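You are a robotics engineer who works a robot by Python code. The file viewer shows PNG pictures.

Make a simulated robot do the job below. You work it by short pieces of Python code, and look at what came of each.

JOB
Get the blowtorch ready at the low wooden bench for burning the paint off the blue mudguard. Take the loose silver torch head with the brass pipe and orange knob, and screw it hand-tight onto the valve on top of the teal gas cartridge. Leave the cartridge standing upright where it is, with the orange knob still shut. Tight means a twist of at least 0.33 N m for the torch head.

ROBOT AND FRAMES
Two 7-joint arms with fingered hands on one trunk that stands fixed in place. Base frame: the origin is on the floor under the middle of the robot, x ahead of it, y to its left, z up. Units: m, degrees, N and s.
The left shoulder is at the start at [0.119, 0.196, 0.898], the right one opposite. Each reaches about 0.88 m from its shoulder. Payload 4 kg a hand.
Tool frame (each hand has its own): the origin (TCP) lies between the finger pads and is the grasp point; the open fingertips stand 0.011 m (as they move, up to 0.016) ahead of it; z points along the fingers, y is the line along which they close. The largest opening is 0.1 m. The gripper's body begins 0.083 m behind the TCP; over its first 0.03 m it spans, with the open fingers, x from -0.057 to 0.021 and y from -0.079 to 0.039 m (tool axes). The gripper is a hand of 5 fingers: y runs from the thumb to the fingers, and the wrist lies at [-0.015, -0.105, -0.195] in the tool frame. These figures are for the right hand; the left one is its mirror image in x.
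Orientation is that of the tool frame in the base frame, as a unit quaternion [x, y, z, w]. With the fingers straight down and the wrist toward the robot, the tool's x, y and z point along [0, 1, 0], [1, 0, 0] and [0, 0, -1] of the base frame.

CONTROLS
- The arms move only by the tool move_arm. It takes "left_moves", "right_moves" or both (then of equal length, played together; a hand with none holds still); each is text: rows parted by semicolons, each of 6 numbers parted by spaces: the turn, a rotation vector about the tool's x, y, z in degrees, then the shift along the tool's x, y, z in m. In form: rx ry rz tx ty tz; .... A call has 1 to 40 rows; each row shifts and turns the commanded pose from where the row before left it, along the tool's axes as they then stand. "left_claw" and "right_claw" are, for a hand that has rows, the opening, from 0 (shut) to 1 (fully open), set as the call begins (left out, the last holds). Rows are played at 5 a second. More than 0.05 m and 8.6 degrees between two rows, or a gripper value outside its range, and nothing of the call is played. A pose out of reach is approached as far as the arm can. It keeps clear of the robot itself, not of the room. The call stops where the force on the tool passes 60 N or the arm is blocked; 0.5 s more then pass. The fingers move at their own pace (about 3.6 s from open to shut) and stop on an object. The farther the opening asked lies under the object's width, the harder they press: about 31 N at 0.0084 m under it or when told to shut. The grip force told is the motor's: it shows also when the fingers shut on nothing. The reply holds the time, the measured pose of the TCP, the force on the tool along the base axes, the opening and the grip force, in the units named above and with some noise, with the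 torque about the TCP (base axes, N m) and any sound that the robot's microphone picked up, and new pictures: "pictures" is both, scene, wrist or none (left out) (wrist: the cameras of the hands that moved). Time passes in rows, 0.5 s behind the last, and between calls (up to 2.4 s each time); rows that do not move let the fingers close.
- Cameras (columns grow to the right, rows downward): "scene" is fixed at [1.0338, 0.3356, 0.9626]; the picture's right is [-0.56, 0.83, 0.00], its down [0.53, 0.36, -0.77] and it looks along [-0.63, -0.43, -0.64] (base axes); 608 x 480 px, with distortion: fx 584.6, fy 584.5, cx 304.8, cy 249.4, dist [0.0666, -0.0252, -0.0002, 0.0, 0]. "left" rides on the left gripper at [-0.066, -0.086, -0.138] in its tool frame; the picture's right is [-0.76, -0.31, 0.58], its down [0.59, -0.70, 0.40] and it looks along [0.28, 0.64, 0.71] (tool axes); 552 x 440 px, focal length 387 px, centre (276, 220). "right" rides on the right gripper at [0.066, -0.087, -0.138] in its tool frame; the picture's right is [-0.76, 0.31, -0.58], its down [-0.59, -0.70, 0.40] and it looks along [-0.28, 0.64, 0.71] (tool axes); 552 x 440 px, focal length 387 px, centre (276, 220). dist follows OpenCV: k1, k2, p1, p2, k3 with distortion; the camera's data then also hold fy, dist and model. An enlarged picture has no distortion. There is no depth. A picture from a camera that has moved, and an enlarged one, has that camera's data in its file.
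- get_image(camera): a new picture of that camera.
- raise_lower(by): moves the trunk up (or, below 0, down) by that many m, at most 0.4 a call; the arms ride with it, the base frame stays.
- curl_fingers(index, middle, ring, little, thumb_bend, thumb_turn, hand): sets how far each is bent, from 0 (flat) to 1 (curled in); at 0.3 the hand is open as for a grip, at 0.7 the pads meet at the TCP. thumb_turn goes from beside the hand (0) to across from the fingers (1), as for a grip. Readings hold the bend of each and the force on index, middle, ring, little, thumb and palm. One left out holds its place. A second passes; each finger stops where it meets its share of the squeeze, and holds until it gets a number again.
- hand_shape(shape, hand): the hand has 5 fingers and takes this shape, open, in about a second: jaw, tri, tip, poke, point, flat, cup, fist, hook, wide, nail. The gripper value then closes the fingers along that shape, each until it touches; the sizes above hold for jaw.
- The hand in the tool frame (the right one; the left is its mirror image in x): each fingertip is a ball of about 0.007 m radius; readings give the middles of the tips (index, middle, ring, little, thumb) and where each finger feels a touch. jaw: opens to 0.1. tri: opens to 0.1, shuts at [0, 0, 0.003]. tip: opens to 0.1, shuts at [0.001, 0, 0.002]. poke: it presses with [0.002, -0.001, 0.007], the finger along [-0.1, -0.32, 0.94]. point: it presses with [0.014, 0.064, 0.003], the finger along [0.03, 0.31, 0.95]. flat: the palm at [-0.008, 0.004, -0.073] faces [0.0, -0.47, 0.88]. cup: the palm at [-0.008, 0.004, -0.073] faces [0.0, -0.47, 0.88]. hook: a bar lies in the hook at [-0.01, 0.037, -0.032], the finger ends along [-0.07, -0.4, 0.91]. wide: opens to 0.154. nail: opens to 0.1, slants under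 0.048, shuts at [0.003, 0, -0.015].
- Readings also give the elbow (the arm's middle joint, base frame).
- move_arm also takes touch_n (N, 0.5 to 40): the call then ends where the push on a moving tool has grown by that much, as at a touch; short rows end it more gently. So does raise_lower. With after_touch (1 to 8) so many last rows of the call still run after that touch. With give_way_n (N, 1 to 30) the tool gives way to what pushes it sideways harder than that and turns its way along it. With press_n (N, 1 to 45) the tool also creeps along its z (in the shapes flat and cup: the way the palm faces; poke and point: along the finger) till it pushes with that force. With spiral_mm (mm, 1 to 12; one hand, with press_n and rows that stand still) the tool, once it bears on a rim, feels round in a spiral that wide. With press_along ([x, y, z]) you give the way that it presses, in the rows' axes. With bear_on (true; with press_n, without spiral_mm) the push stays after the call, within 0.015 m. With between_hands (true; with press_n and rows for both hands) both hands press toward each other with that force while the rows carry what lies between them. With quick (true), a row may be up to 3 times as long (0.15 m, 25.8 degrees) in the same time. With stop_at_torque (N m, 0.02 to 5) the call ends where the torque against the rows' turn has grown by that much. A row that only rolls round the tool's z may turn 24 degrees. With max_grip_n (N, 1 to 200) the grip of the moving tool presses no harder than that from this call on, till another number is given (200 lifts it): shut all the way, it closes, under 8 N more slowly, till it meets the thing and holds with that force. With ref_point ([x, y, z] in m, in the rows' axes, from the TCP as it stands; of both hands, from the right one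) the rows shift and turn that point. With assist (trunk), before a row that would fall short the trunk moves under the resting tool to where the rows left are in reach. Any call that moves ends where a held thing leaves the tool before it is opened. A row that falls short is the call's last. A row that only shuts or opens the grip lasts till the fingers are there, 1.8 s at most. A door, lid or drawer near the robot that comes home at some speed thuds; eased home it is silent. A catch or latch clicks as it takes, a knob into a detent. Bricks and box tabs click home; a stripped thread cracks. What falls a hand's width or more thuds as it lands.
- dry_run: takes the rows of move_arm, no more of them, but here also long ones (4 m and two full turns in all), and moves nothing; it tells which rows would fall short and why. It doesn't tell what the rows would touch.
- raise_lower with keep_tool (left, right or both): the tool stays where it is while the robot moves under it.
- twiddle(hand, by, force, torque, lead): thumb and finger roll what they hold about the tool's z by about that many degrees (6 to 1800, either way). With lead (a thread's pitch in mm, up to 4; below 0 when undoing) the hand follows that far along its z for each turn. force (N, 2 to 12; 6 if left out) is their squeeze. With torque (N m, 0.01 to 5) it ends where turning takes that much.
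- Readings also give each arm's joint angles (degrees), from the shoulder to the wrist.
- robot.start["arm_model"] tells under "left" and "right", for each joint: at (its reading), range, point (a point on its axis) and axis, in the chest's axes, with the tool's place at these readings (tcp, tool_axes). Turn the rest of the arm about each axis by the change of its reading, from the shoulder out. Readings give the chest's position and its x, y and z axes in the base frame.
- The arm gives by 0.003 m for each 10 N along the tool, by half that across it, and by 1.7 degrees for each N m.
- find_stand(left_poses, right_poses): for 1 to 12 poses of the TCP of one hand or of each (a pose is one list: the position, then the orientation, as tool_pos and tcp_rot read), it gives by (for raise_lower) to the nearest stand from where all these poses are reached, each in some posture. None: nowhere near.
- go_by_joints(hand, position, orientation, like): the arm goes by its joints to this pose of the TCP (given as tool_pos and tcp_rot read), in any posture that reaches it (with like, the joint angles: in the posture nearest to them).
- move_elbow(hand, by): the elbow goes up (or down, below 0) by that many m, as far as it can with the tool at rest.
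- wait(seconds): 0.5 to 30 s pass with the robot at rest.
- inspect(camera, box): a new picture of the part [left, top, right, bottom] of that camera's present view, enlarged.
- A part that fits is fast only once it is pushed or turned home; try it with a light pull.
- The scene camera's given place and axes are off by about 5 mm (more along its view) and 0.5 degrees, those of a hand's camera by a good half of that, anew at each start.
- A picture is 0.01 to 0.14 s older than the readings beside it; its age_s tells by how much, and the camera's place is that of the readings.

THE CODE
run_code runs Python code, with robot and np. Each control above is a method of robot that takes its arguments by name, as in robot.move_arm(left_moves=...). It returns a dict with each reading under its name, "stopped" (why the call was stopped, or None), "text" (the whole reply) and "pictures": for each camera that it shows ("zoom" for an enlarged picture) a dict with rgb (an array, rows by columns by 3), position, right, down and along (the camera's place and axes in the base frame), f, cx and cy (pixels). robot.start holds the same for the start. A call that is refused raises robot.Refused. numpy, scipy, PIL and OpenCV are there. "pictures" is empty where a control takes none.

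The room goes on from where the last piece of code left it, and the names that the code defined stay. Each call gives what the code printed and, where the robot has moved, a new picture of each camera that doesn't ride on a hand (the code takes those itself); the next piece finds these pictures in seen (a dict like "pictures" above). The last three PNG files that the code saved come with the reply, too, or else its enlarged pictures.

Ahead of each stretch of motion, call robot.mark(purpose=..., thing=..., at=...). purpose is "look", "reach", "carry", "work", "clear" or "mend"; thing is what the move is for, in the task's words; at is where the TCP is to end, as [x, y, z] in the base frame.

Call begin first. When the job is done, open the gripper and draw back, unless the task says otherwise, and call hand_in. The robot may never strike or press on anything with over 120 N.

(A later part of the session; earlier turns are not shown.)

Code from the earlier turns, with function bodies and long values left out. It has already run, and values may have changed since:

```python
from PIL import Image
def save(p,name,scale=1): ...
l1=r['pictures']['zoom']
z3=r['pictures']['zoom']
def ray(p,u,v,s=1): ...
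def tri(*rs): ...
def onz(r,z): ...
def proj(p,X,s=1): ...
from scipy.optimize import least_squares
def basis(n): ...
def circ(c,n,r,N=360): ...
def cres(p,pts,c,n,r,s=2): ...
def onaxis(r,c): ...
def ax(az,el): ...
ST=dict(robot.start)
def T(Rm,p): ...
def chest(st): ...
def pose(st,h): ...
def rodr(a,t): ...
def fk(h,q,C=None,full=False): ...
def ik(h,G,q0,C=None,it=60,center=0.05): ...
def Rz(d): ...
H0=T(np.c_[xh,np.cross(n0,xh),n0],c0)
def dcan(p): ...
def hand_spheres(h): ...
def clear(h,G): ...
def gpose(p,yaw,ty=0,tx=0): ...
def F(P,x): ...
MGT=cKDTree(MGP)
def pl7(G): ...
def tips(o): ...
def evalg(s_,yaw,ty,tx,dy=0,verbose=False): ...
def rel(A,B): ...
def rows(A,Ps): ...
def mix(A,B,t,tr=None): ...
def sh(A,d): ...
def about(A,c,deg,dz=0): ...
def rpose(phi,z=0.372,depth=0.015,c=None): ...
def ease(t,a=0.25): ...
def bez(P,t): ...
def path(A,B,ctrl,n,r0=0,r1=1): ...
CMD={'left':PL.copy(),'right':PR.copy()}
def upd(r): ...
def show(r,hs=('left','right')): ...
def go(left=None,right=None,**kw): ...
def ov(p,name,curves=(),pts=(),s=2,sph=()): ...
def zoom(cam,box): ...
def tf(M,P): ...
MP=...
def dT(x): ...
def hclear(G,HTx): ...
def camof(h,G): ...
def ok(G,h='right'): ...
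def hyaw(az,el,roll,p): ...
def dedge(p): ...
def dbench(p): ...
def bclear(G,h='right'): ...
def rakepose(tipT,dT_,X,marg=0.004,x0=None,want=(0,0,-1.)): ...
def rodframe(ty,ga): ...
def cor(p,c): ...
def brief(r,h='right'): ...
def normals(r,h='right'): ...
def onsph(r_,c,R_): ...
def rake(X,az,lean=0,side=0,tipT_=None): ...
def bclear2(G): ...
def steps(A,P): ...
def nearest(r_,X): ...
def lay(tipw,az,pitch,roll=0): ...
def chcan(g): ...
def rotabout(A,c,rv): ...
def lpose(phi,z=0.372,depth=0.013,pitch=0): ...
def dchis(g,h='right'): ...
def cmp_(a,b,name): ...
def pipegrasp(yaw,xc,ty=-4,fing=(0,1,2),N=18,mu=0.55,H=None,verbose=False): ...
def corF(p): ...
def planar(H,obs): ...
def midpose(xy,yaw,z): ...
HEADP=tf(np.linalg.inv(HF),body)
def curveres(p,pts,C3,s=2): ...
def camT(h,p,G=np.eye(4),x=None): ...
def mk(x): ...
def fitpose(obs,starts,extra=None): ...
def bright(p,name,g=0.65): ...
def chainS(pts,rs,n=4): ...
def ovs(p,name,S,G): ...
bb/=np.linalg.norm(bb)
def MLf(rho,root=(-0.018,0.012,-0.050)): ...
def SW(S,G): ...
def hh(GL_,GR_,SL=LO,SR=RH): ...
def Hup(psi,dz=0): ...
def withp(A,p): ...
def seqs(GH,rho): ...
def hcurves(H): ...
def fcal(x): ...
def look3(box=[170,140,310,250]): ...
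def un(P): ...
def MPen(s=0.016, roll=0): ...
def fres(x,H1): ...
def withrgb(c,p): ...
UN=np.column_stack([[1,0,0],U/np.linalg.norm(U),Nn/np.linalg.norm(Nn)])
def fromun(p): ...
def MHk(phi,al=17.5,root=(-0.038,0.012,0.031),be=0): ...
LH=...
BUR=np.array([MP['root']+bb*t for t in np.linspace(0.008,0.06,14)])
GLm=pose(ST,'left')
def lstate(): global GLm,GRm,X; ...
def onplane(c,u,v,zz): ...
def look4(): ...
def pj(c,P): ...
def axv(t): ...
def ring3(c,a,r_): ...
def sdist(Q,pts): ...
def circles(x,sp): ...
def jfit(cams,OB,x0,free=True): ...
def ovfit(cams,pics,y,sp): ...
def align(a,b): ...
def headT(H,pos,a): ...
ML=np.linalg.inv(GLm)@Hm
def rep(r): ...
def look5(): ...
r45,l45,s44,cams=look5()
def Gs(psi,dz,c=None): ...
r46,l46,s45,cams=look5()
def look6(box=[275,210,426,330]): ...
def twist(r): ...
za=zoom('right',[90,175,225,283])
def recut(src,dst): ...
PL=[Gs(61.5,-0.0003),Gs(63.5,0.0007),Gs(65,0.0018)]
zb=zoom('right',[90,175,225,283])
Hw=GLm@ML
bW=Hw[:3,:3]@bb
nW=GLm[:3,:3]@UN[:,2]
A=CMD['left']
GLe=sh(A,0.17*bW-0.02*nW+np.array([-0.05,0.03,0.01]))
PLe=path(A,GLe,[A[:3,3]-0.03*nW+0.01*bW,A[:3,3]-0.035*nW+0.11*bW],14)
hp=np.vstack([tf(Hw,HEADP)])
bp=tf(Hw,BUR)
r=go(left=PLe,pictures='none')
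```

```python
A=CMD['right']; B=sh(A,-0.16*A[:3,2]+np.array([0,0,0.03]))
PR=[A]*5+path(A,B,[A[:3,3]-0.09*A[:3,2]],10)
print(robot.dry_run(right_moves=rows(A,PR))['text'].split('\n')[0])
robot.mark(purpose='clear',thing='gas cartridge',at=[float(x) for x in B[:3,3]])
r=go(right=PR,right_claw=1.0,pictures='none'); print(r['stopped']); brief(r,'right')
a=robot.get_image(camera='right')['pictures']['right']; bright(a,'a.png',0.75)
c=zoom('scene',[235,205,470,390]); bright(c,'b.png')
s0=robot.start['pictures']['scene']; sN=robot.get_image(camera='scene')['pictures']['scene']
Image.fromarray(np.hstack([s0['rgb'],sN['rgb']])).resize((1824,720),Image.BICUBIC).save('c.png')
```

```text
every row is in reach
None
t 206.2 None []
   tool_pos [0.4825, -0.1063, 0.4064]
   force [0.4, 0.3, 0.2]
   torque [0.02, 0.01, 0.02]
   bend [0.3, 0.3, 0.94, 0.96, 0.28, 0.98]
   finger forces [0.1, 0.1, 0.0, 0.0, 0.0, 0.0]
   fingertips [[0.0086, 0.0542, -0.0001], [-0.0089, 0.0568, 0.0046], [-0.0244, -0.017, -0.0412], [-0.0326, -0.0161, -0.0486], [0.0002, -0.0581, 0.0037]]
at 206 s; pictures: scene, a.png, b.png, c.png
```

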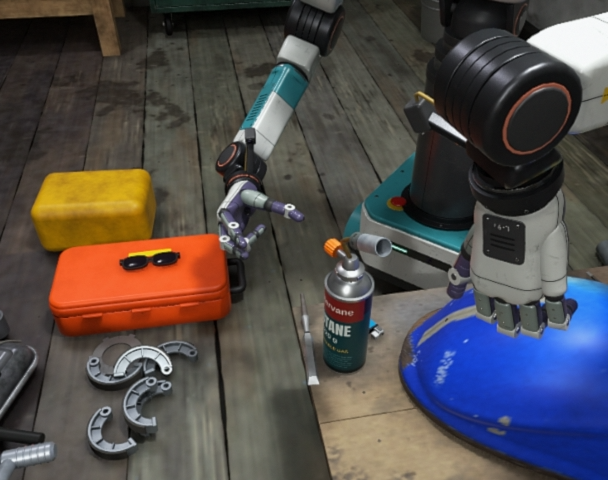

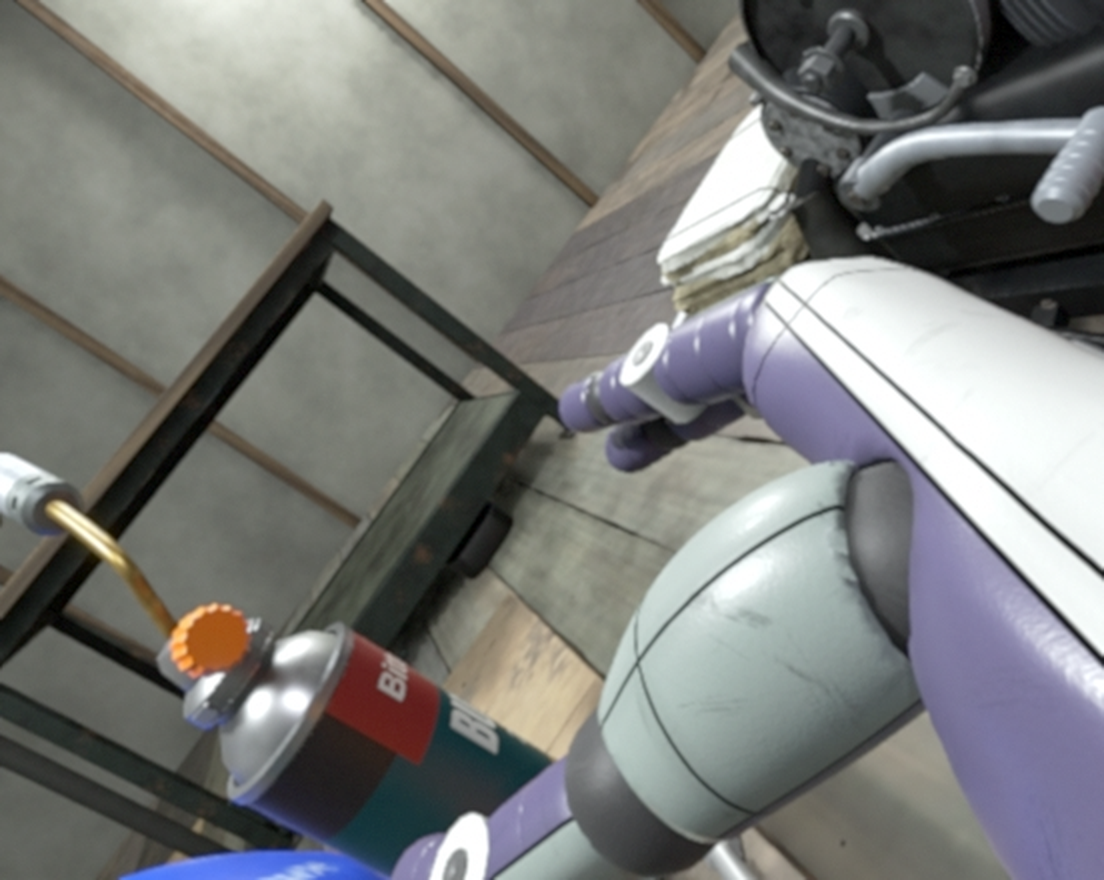

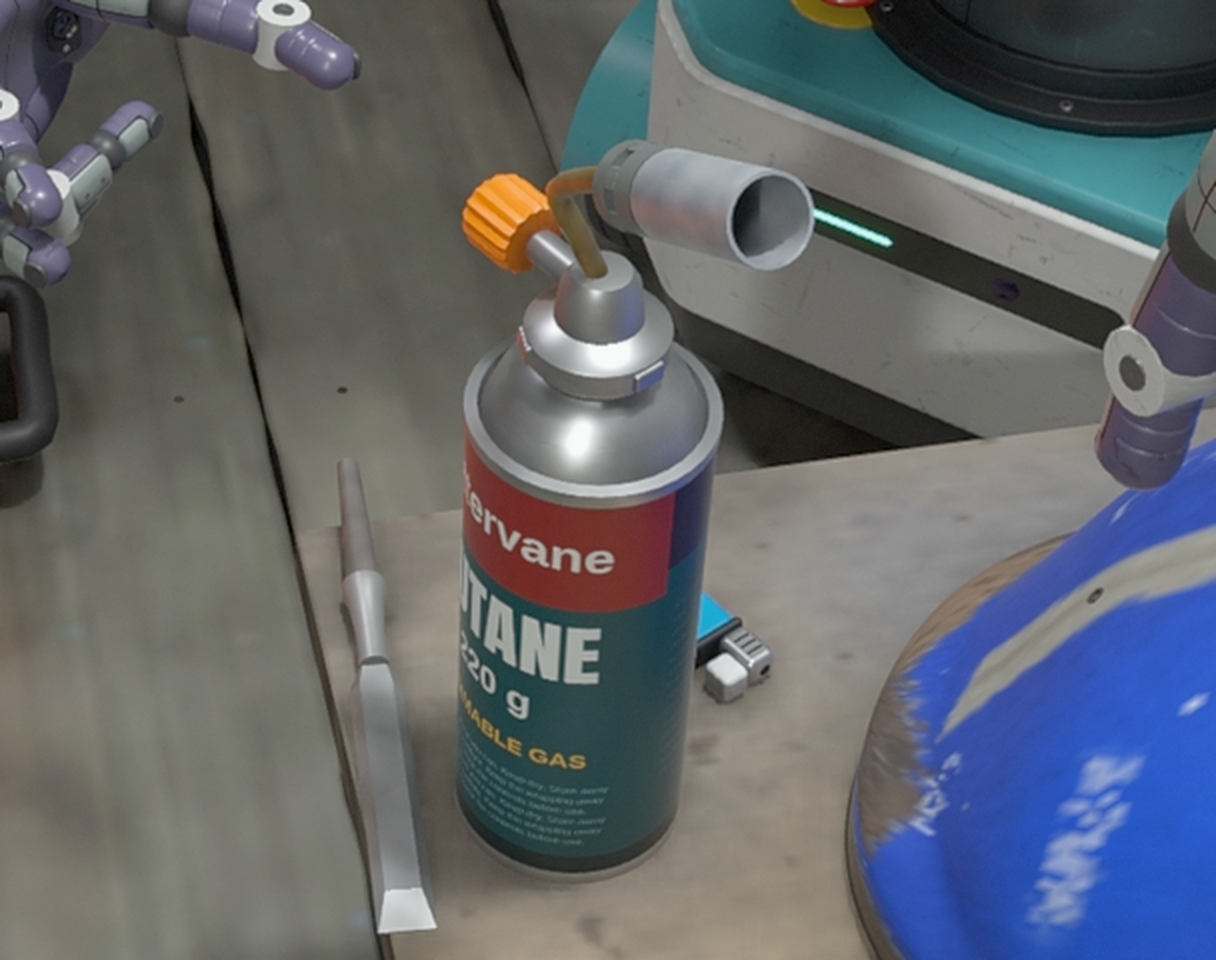

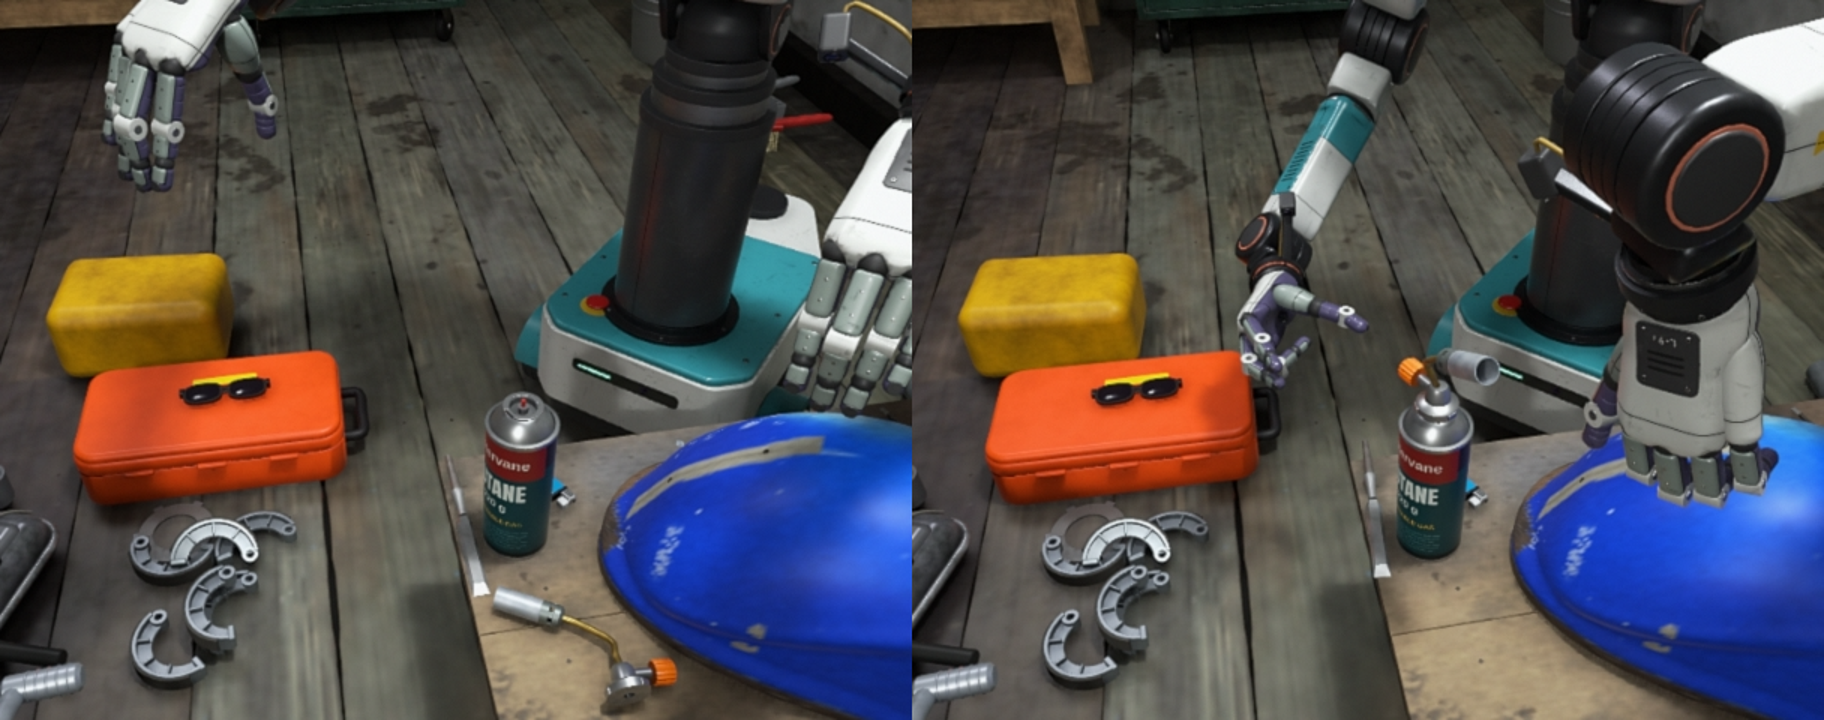

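```python
GRk=pose(ST,'right'); zk=zoom('right',[65,280,157,353]); bright(zk,'a.png',0.9)
kw0=np.ravel(tf(H0,MP['knob'])); cand=[]
for nm in ['z1','z2','z3','z4','z5','z6','z7','z8','l1','l2','lg','lh','s2a','s2b','l3','s1']:
    v_=globals().get(nm)
    if isinstance(v_,dict) and 'rgb' in v_:
        q=pj(v_,kw0)[0]/2; dist=(kw0-np.array(v_['position']))@np.array(v_['along'])
        ins=0<q[0]<v_['rgb'].shape[1] and 0<q[1]<v_['rgb'].shape[0]; print(nm,q.round(),ins,round(v_['f']/dist/1e3,2))
        if ins: cand.append((v_['f']/dist,nm))
cand.sort(reverse=True)
for (s_,nm),fn in zip(cand,['b.png','c.png']): bright(globals()[nm],fn,0.9); print(nm,fn)
```

```text
z1 [530. 332.] True 3.08
z2 [619. 726.] False 2.79
z3 [423. 243.] True 5.64
z4 [ 978. 1471.] False 5.66
z5 [913. 858.] False 5.1
z6 [733. 409.] False 4.61
z7 [300. 421.] True 1.4
z8 [145. 391.] True 2.12
l1 [169. 334.] True 3.82
l2 [325. 117.] True 2.26
lg [ 49. 457.] False 2.28
lh [124. 465.] False 1.88
s2a [475. 370.] True 2.56
s2b [475. 431.] True 2.56
l3 [-236.  499.] False 3.31
s1 [281. 527.] False 1.5
z3 b.png
l1 c.png
at 206 s; pictures: a.png, b.png, c.png
```

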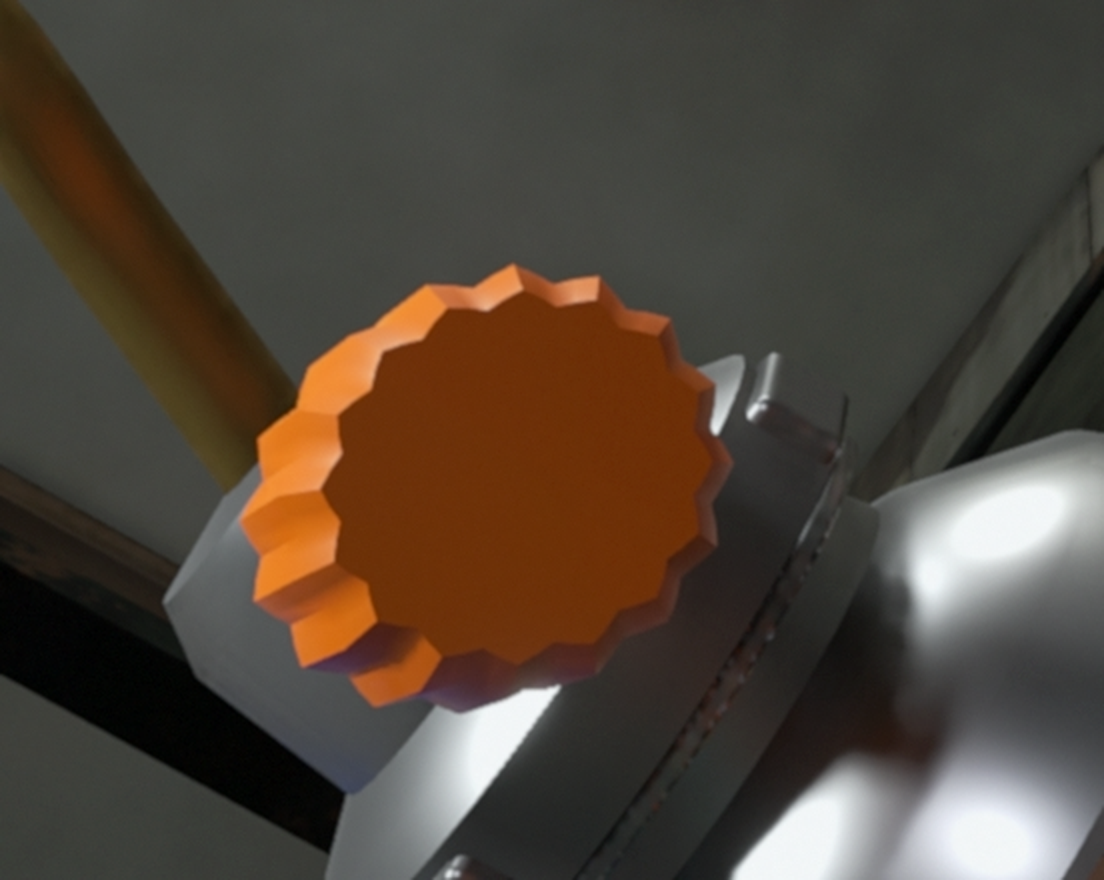

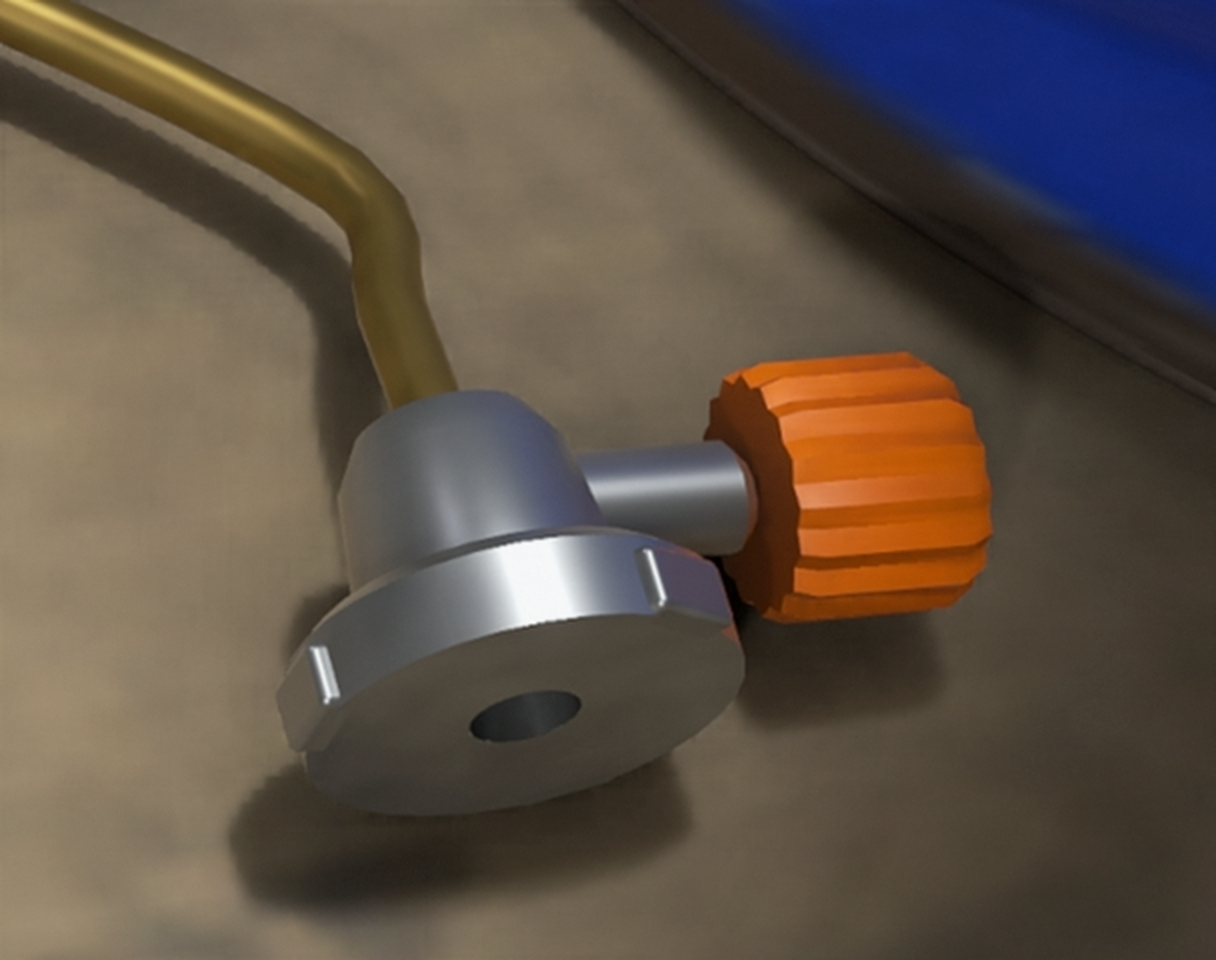

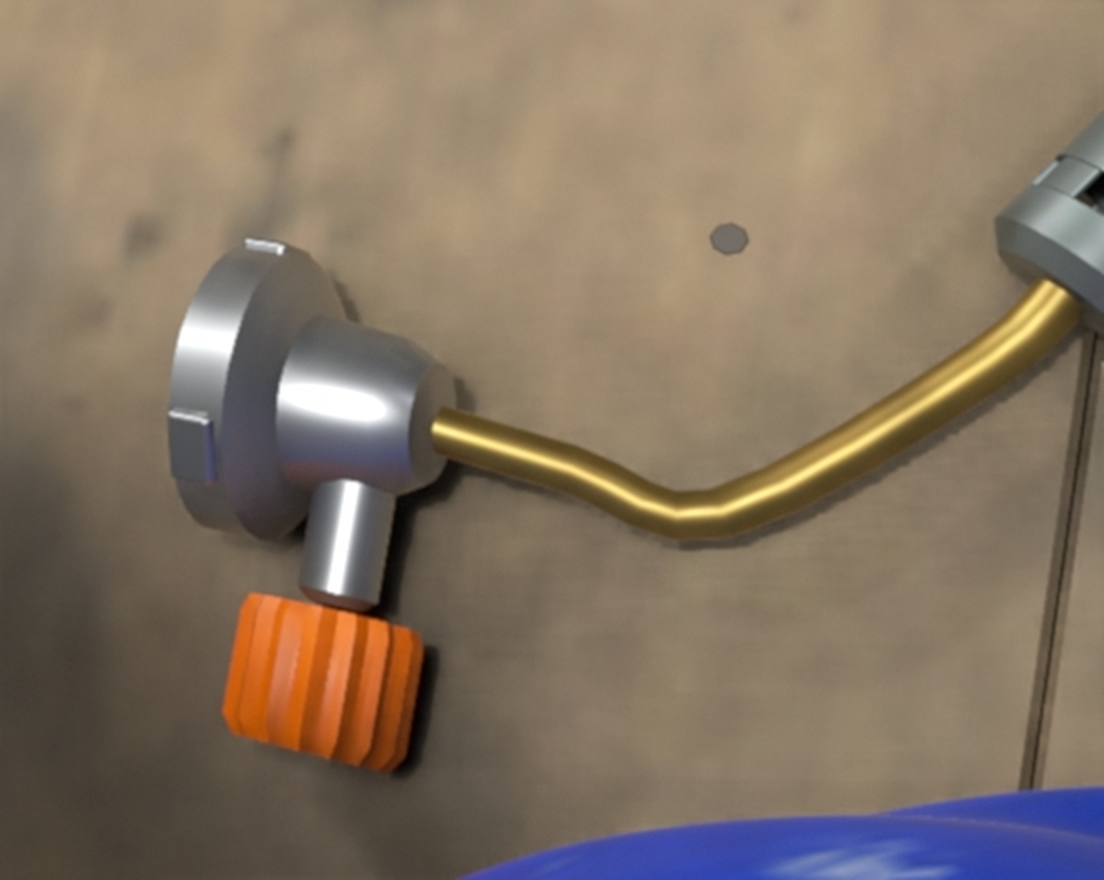

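```python
def kpts(H,ph,rad,s_,ks):
    a=-np.array([0.99,0.14,0]); a/=np.linalg.norm(a); e1=np.array([0,0,1.]); e2=np.cross(a,e1); t=np.radians(ph+22.5*np.array(ks))
    return tf(H,np.array([0,0,0.018])+s_*a+rad*(np.cos(t)[:,None]*e1+np.sin(t)[:,None]*e2))
ck=camT('right',zk,GRk); Hn=Hup(63.5)
pts=np.array([(523,291),(597,303),(660,335),(698,392),(711,464),(697,538),(660,598),(594,645),(516,665),(441,657),(377,622),(334,562),(322,490),(338,415),(383,352),(447,310)])
best=min((least_squares(lambda x:(pj(ck,kpts(Hn,x[0],x[1],0.046,sg*np.arange(16)))+x[2:]-pts).ravel(),[p0,0.011,0,0]) for sg in (1,-1) for p0 in (-90,0,90)),key=lambda s:s.cost)
print('now',best.x,best.x[0]%22.5,np.abs(best.fun).mean()); ph=best.x[0]
for pic,fn,box in ((z3,'a.png',(660,310,1040,660)),(l1,'b.png',(190,560,450,800))):
    im=Image.fromarray(pic['rgb']).resize((pic['rgb'].shape[1]*6,pic['rgb'].shape[0]*6),Image.BICUBIC).crop([3*v for v in box]); g=np.array(im).astype(float)
    g=np.clip((g[...,0]+g[...,1]-150)*1.2,0,255); Image.fromarray(g.astype('uint8')).save(fn)
```

```text
now [-55.4019   0.0095  -9.9211  -9.2418] 12.098114210763022 1.0231106285238756
at 206 s; pictures: a.png, b.png
```

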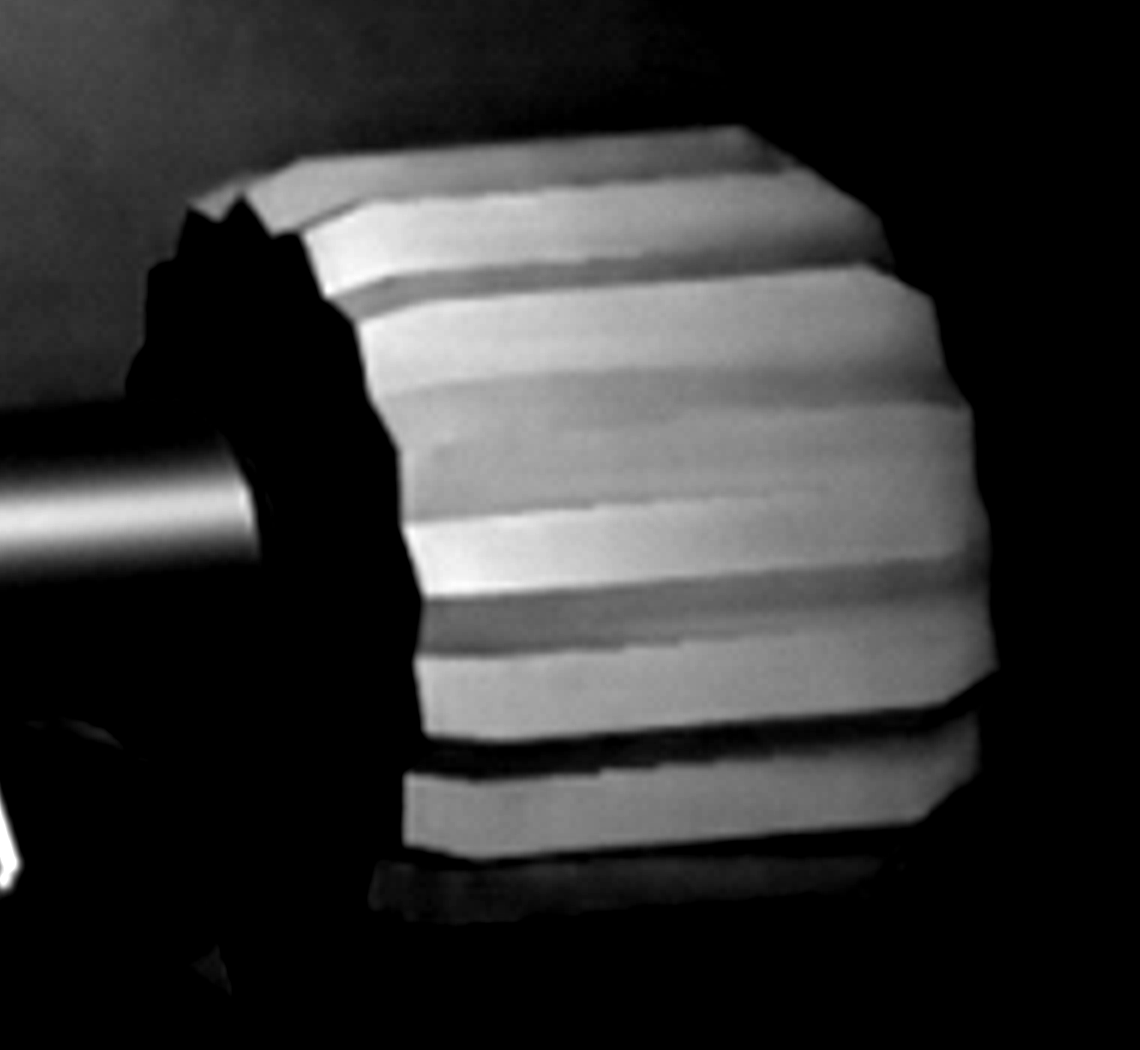

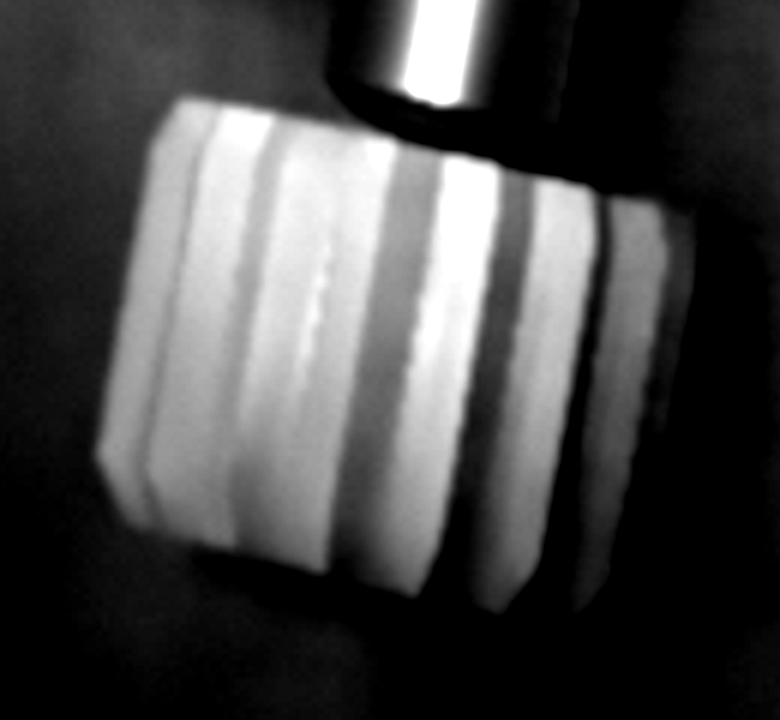

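```python
pts0=np.array([(125,385),(150,270),(190,206),(243,194),(301,232),(357,322),(399,450),(423,598),(426,738),(402,845),(369,906)])/3+[660,310]
best=min((least_squares(lambda x:(pj(z3,kpts(H0,x[0],x[1],0.027,sg*np.arange(11)))+x[2:]-pts0).ravel(),[p0,0.0095,0,0]) for sg in (1,-1) for p0 in (-180,-90,0,90)),key=lambda s:s.cost)
print('start',best.x,best.x[0]%22.5,np.abs(best.fun).mean())
```

```text
start [144.7096  -0.0103   0.2449   0.967 ] 9.709614211585347 0.6706065198241565
at 206 s; pictures: none, as the robot has not moved
```

Request:
hand_in()

```text
Handed in.
```

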